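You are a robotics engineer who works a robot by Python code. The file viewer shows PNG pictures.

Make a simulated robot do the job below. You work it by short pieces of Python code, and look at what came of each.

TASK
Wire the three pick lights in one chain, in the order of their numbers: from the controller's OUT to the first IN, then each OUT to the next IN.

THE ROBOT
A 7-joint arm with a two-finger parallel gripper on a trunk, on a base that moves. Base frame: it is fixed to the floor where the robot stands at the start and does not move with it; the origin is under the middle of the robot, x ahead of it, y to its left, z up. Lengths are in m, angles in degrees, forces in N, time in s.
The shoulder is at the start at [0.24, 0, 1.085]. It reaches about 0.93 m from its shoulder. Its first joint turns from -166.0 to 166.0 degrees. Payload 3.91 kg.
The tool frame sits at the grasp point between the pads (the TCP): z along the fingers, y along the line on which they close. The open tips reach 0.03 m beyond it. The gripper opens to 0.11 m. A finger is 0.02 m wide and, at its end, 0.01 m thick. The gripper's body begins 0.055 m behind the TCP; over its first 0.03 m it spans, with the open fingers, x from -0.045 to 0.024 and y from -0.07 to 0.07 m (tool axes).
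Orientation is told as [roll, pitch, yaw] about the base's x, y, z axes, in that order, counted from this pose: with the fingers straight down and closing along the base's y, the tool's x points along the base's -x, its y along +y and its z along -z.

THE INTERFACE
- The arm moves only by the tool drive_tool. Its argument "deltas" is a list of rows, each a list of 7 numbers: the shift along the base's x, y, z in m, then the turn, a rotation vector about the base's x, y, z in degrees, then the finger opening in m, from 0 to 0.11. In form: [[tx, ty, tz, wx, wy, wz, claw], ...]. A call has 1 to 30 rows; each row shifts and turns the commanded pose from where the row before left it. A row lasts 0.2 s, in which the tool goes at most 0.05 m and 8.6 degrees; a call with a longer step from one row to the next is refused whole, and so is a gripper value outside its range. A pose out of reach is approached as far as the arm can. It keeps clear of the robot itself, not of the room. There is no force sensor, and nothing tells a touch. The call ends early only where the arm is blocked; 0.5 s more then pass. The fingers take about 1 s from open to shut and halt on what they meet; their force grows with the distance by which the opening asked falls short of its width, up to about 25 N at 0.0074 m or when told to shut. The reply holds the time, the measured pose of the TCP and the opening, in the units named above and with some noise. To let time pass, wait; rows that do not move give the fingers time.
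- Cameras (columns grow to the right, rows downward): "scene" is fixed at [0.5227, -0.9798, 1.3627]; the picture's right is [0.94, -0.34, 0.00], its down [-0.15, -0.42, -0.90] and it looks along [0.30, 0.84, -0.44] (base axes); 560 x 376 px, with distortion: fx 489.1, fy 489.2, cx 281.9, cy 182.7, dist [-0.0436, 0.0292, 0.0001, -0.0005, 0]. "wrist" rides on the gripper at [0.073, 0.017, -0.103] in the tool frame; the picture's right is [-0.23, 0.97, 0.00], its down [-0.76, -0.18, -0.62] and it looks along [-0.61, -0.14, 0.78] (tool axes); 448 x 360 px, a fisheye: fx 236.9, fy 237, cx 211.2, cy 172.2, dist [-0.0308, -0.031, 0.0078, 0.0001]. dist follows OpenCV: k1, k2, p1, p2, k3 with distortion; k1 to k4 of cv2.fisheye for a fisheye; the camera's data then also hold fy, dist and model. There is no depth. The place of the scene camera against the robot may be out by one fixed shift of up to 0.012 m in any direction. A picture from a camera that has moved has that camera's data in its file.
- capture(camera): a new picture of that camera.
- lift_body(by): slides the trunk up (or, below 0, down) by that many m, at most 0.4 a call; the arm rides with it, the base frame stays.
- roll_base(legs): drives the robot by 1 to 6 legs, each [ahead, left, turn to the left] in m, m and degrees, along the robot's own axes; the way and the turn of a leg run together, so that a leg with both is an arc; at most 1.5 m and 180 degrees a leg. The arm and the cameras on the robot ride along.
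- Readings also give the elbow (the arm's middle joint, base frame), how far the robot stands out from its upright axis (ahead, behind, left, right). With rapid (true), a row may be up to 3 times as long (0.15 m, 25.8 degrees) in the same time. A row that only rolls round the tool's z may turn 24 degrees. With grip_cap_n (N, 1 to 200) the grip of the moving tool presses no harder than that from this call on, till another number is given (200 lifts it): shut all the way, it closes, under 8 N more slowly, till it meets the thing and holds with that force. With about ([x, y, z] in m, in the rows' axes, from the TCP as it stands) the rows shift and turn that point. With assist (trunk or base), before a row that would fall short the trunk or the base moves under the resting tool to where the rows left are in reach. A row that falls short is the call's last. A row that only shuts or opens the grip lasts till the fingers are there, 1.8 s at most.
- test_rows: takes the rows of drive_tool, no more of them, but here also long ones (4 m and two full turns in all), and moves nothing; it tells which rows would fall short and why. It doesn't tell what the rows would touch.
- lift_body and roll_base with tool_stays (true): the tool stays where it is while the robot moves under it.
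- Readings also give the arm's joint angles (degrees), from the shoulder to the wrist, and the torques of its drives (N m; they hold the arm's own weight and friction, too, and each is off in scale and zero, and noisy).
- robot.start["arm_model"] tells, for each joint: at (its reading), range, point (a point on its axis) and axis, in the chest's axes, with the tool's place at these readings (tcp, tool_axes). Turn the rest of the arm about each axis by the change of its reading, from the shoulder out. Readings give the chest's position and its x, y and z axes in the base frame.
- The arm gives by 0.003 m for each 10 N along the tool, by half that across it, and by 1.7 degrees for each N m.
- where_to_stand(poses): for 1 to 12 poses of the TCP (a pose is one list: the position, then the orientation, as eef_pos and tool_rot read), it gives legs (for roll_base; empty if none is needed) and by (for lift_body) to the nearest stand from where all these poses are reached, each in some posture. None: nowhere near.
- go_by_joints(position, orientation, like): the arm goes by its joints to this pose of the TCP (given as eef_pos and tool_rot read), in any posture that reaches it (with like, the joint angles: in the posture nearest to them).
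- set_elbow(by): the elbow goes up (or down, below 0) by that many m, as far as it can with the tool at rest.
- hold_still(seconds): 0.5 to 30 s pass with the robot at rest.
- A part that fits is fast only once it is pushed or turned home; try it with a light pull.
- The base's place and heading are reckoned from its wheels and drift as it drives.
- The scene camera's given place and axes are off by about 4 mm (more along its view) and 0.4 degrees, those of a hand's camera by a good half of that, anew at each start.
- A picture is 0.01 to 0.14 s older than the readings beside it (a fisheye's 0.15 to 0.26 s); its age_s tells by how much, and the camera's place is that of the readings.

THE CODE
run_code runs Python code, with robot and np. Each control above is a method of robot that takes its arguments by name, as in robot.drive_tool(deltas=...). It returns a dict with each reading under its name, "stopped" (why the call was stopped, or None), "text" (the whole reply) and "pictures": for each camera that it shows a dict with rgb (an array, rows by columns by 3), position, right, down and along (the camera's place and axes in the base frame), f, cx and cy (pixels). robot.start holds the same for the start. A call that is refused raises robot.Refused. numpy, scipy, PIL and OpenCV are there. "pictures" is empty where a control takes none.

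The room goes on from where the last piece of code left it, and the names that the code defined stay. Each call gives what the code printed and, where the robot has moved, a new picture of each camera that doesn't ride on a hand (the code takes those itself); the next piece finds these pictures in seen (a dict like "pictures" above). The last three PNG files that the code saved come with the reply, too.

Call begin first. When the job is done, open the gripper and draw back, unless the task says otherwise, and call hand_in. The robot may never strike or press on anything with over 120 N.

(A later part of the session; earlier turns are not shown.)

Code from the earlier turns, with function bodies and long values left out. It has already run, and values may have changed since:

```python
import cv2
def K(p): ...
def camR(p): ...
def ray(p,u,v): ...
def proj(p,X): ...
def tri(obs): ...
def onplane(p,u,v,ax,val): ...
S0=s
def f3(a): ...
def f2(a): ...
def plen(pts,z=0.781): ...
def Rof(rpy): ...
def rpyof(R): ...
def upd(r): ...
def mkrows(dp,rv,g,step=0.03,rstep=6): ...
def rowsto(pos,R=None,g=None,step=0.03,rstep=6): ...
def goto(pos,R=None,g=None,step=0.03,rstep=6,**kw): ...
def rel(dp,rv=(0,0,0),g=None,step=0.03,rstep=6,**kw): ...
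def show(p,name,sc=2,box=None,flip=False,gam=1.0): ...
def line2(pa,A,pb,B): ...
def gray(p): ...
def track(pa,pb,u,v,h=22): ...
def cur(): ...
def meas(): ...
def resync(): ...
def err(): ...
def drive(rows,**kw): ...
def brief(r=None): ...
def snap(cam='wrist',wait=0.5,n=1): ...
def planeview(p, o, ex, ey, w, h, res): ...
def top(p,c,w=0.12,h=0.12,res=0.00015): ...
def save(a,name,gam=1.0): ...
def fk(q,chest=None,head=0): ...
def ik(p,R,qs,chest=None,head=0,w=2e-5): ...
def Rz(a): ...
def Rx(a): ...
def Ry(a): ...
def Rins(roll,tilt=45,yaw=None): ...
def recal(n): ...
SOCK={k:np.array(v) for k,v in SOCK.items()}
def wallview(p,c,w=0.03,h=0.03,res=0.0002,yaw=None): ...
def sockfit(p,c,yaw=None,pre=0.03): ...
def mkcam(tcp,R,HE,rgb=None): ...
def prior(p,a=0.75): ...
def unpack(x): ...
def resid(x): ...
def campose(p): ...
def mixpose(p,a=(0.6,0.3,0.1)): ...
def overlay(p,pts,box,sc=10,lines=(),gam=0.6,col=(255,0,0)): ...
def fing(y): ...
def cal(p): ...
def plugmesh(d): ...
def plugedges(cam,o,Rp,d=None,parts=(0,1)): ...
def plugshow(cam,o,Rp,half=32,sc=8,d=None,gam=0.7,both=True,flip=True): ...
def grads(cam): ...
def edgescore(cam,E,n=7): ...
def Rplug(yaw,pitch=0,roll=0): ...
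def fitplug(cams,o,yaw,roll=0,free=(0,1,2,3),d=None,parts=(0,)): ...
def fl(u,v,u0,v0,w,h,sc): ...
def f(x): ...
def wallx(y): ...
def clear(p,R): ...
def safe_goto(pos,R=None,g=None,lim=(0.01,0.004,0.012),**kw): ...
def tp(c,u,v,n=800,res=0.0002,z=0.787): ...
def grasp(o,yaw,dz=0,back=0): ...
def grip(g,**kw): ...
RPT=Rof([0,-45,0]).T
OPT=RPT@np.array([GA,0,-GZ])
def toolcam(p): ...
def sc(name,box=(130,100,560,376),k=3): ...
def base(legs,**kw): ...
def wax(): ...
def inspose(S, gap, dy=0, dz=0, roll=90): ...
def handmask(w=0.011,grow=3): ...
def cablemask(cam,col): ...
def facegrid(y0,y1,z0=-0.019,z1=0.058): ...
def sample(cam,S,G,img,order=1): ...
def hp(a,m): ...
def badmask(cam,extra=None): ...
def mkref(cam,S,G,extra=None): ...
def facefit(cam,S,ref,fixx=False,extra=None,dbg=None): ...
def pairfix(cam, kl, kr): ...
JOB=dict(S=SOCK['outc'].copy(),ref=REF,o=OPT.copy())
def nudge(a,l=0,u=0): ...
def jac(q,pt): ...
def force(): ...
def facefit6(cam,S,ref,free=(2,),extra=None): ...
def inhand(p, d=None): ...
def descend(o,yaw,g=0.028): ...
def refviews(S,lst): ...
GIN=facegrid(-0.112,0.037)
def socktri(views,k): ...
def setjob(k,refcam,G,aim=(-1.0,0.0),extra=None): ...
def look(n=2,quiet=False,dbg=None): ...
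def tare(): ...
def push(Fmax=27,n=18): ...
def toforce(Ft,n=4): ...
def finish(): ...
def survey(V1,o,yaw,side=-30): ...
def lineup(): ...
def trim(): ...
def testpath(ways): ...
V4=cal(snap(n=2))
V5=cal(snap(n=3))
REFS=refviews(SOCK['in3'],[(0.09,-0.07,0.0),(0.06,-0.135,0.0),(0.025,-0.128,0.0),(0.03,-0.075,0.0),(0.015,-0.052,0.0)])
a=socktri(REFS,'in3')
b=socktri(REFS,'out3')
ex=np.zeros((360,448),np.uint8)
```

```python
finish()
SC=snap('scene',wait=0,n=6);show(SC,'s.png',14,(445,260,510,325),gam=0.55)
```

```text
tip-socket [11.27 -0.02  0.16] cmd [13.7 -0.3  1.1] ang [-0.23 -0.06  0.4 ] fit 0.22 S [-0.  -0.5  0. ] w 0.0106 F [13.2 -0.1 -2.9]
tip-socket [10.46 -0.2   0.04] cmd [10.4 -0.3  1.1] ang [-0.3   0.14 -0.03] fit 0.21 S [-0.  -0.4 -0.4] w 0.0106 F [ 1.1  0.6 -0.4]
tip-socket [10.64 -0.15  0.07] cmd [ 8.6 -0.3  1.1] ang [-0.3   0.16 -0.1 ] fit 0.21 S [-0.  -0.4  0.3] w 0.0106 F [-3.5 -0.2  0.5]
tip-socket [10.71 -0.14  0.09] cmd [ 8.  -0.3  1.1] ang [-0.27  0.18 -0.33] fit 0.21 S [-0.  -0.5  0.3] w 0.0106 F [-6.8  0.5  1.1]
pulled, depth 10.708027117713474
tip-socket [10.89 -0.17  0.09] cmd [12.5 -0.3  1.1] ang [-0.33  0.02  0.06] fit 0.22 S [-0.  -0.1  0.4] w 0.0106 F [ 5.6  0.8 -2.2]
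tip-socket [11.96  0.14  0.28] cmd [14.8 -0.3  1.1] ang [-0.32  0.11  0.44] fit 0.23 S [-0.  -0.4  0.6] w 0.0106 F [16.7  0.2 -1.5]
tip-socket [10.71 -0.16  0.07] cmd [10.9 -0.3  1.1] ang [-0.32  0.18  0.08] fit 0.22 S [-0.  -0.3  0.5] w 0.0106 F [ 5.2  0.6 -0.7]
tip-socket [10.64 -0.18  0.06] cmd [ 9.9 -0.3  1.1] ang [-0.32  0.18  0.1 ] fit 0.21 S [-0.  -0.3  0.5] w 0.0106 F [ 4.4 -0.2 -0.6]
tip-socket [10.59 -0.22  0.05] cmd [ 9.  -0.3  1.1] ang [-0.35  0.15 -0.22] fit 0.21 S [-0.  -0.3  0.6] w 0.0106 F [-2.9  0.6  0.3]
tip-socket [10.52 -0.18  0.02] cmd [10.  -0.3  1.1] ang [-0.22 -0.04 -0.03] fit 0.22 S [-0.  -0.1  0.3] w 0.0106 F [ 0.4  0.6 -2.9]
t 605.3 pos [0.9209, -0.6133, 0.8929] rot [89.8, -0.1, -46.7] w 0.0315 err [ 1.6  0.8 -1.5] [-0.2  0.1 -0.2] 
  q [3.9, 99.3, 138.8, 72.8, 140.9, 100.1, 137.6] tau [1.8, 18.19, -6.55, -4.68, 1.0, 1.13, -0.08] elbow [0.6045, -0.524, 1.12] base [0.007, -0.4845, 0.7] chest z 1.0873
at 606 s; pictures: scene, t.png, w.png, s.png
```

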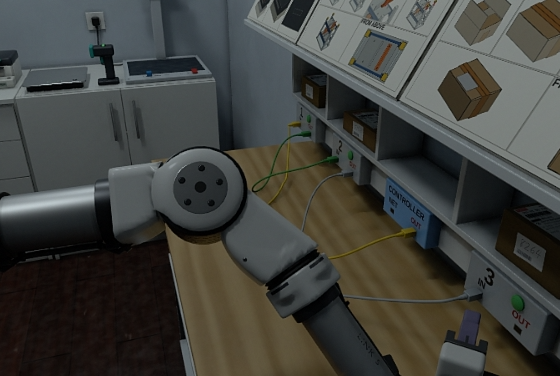

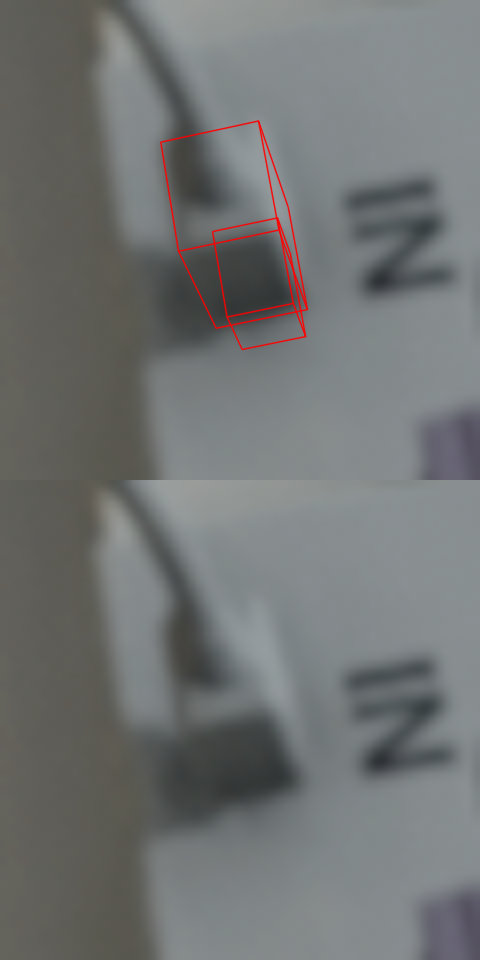

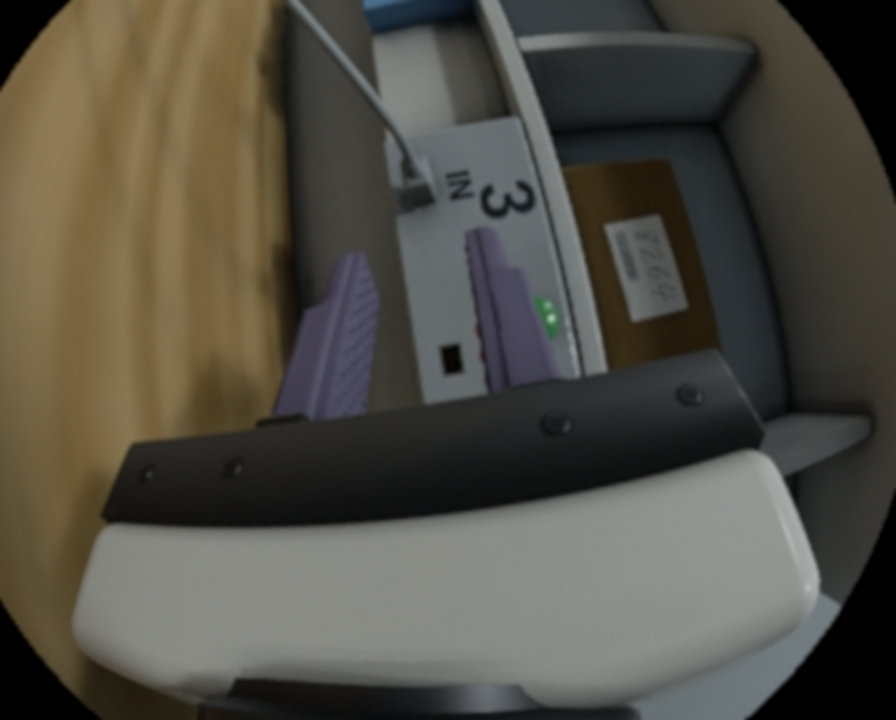

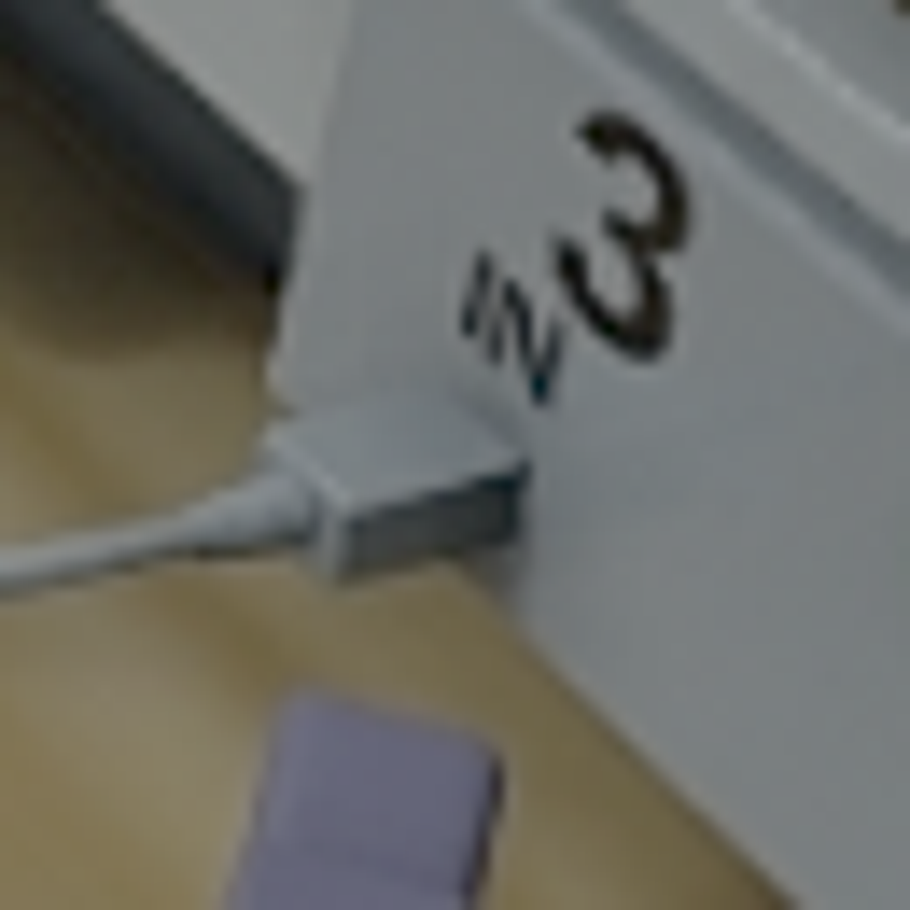

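```python
safe_goto([0.90,-0.63,0.96],Rins(90),step=0.015)
safe_goto([0.78,-0.60,1.0],Rins(10),step=0.02)
safe_goto([0.68,-0.45,1.0],Rins(0,50,15),g=0.11)
F1=cal(snap(n=3));show(F1,'w.png',3,flip=True,gam=0.8)
safe_goto([0.55,-0.72,1.05],[0,-10,0]);brief()
upd(robot.hold_still(seconds=5))
SF=snap('scene',wait=0,n=6);show(SF,'s.png',4,(230,60,560,376),gam=0.6)
# flush plug model, anchored on each socket's place in the first picture
tiles=[]
for k,(u,v),y in(('outc',(1242,694),-0.35),('in1',(899,371),0.25),('out1',(929,400),0.17),('in2',(1012,477),-0.01),('out2',(1055,517),-0.09),('in3',(1437,880),-0.53)):
    X=onplane(S0,f3(u),f3(v),1,y);uu,vv=int(f3(u)),int(f3(v))
    tiles.append(overlay(SF,[],(uu-22,vv-13,uu+10,vv+13),14,plugedges(SF,X,wax()@Rx(90),parts=(0,)),0.55))
save(np.concatenate([np.concatenate(tiles[:3],1),np.concatenate(tiles[3:],1)],0),'t.png')
```

```text
t 615.5 pos [0.5498, -0.7194, 1.0514] rot [-0.1, -10.3, 0.1] w 0.11 err [-0.2  0.6  1.4] [-0.1 -0.3  0.1] 
  q [-24.1, 105.8, 69.9, 125.4, 75.5, 98.7, 76.5] tau [1.42, 9.28, -9.36, -3.81, 0.21, 0.1, -0.17] elbow [0.5721, -0.365, 1.1988] base [0.007, -0.4845, 0.7] chest z 1.0888
at 621 s; pictures: scene, w.png, s.png, t.png
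```

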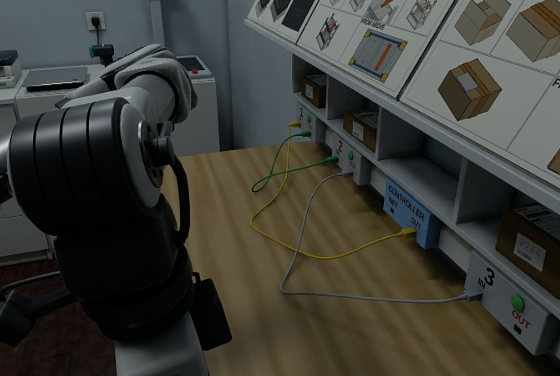

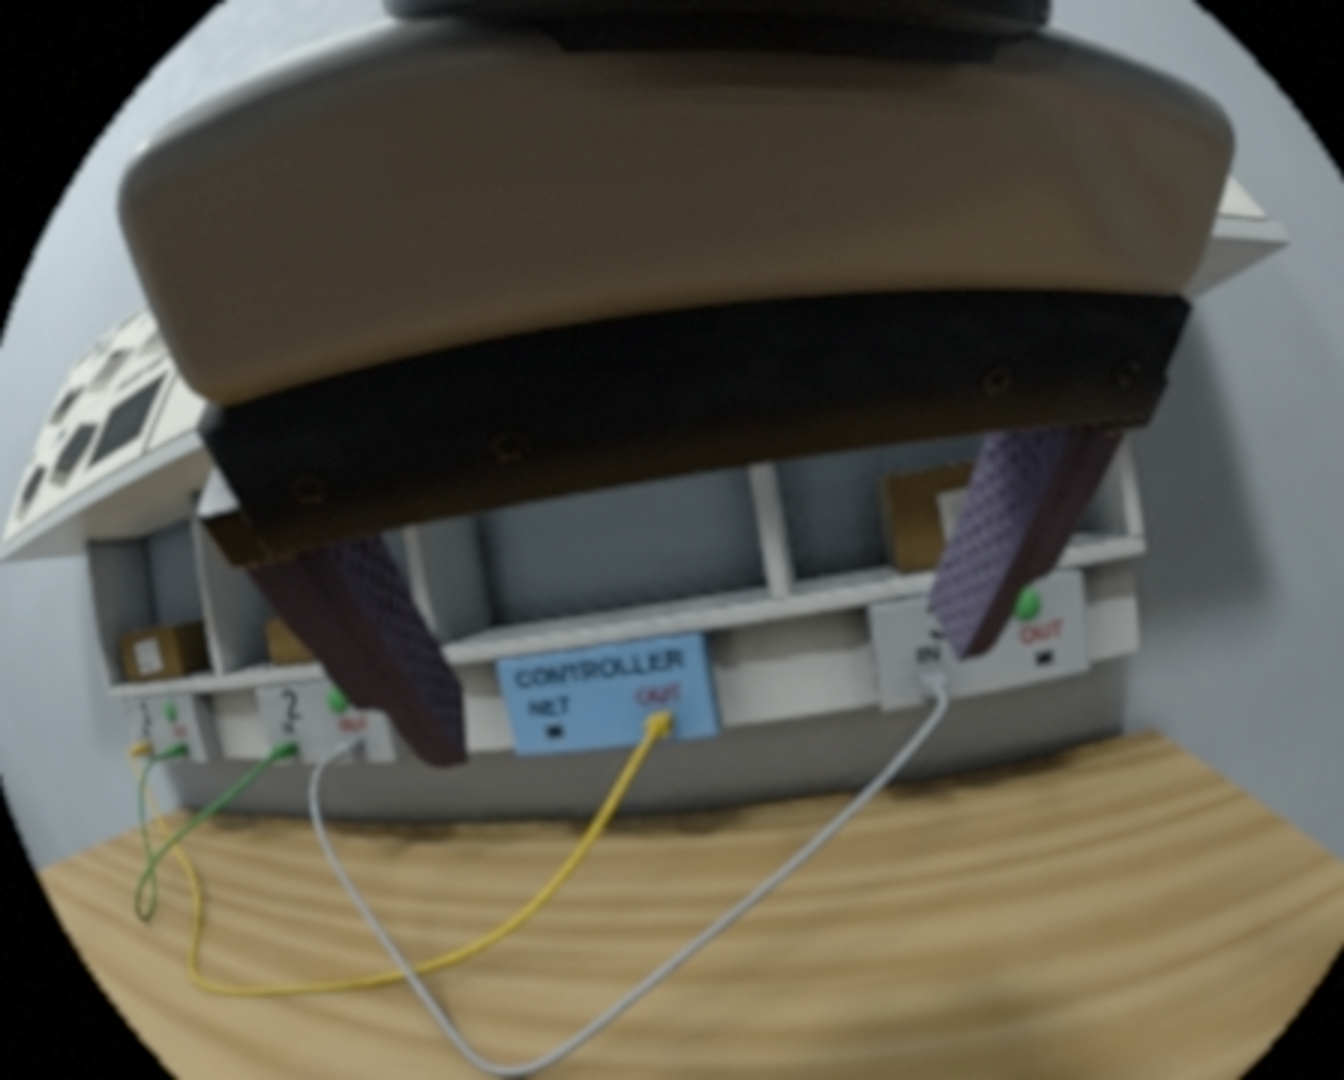

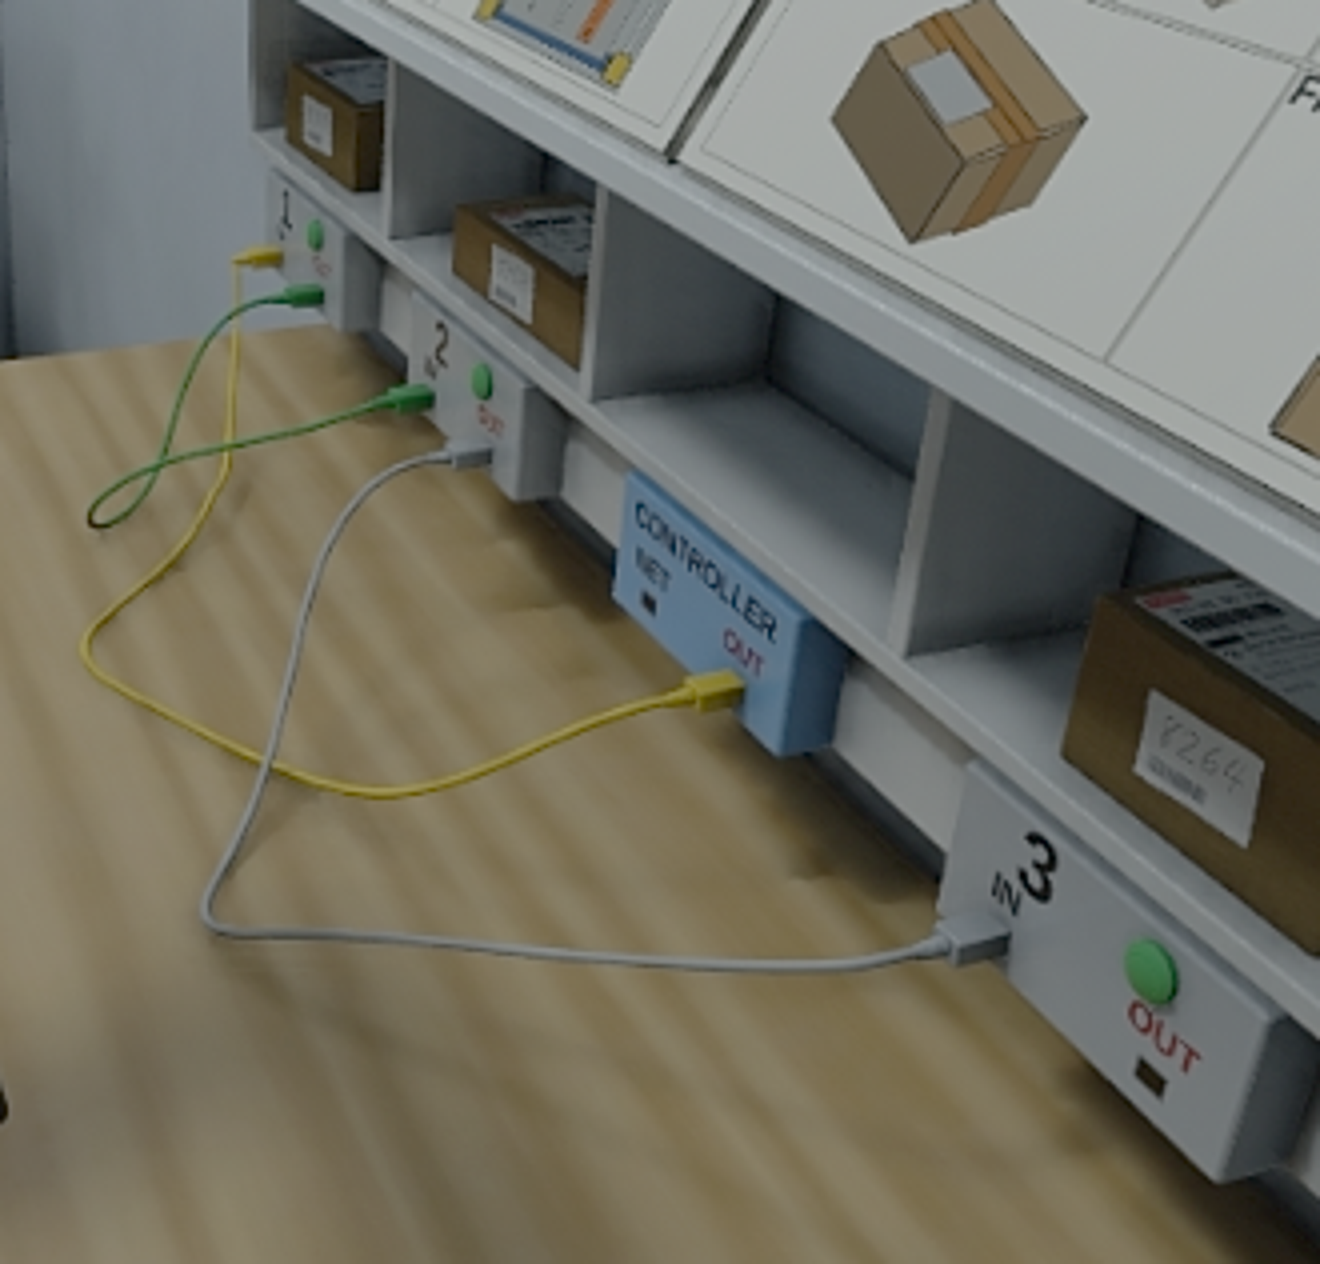

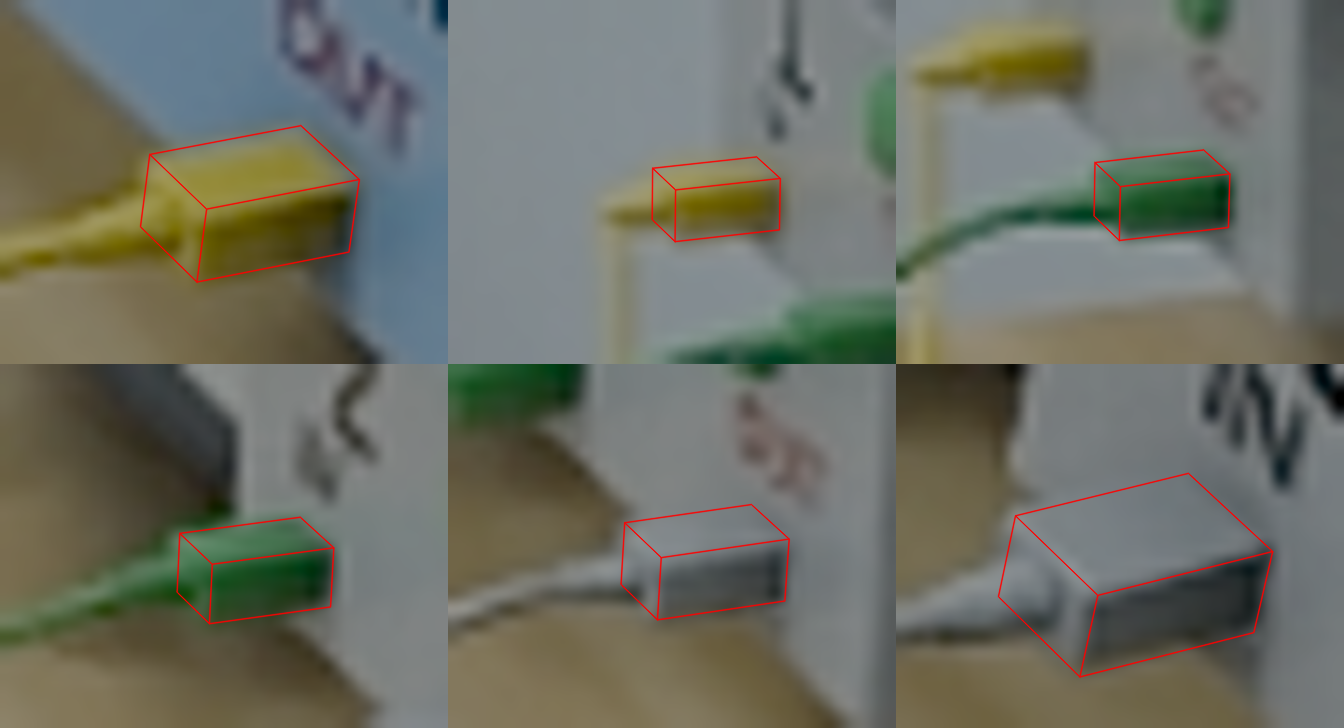

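Request:
hand_in()

```text
Handed in.
```

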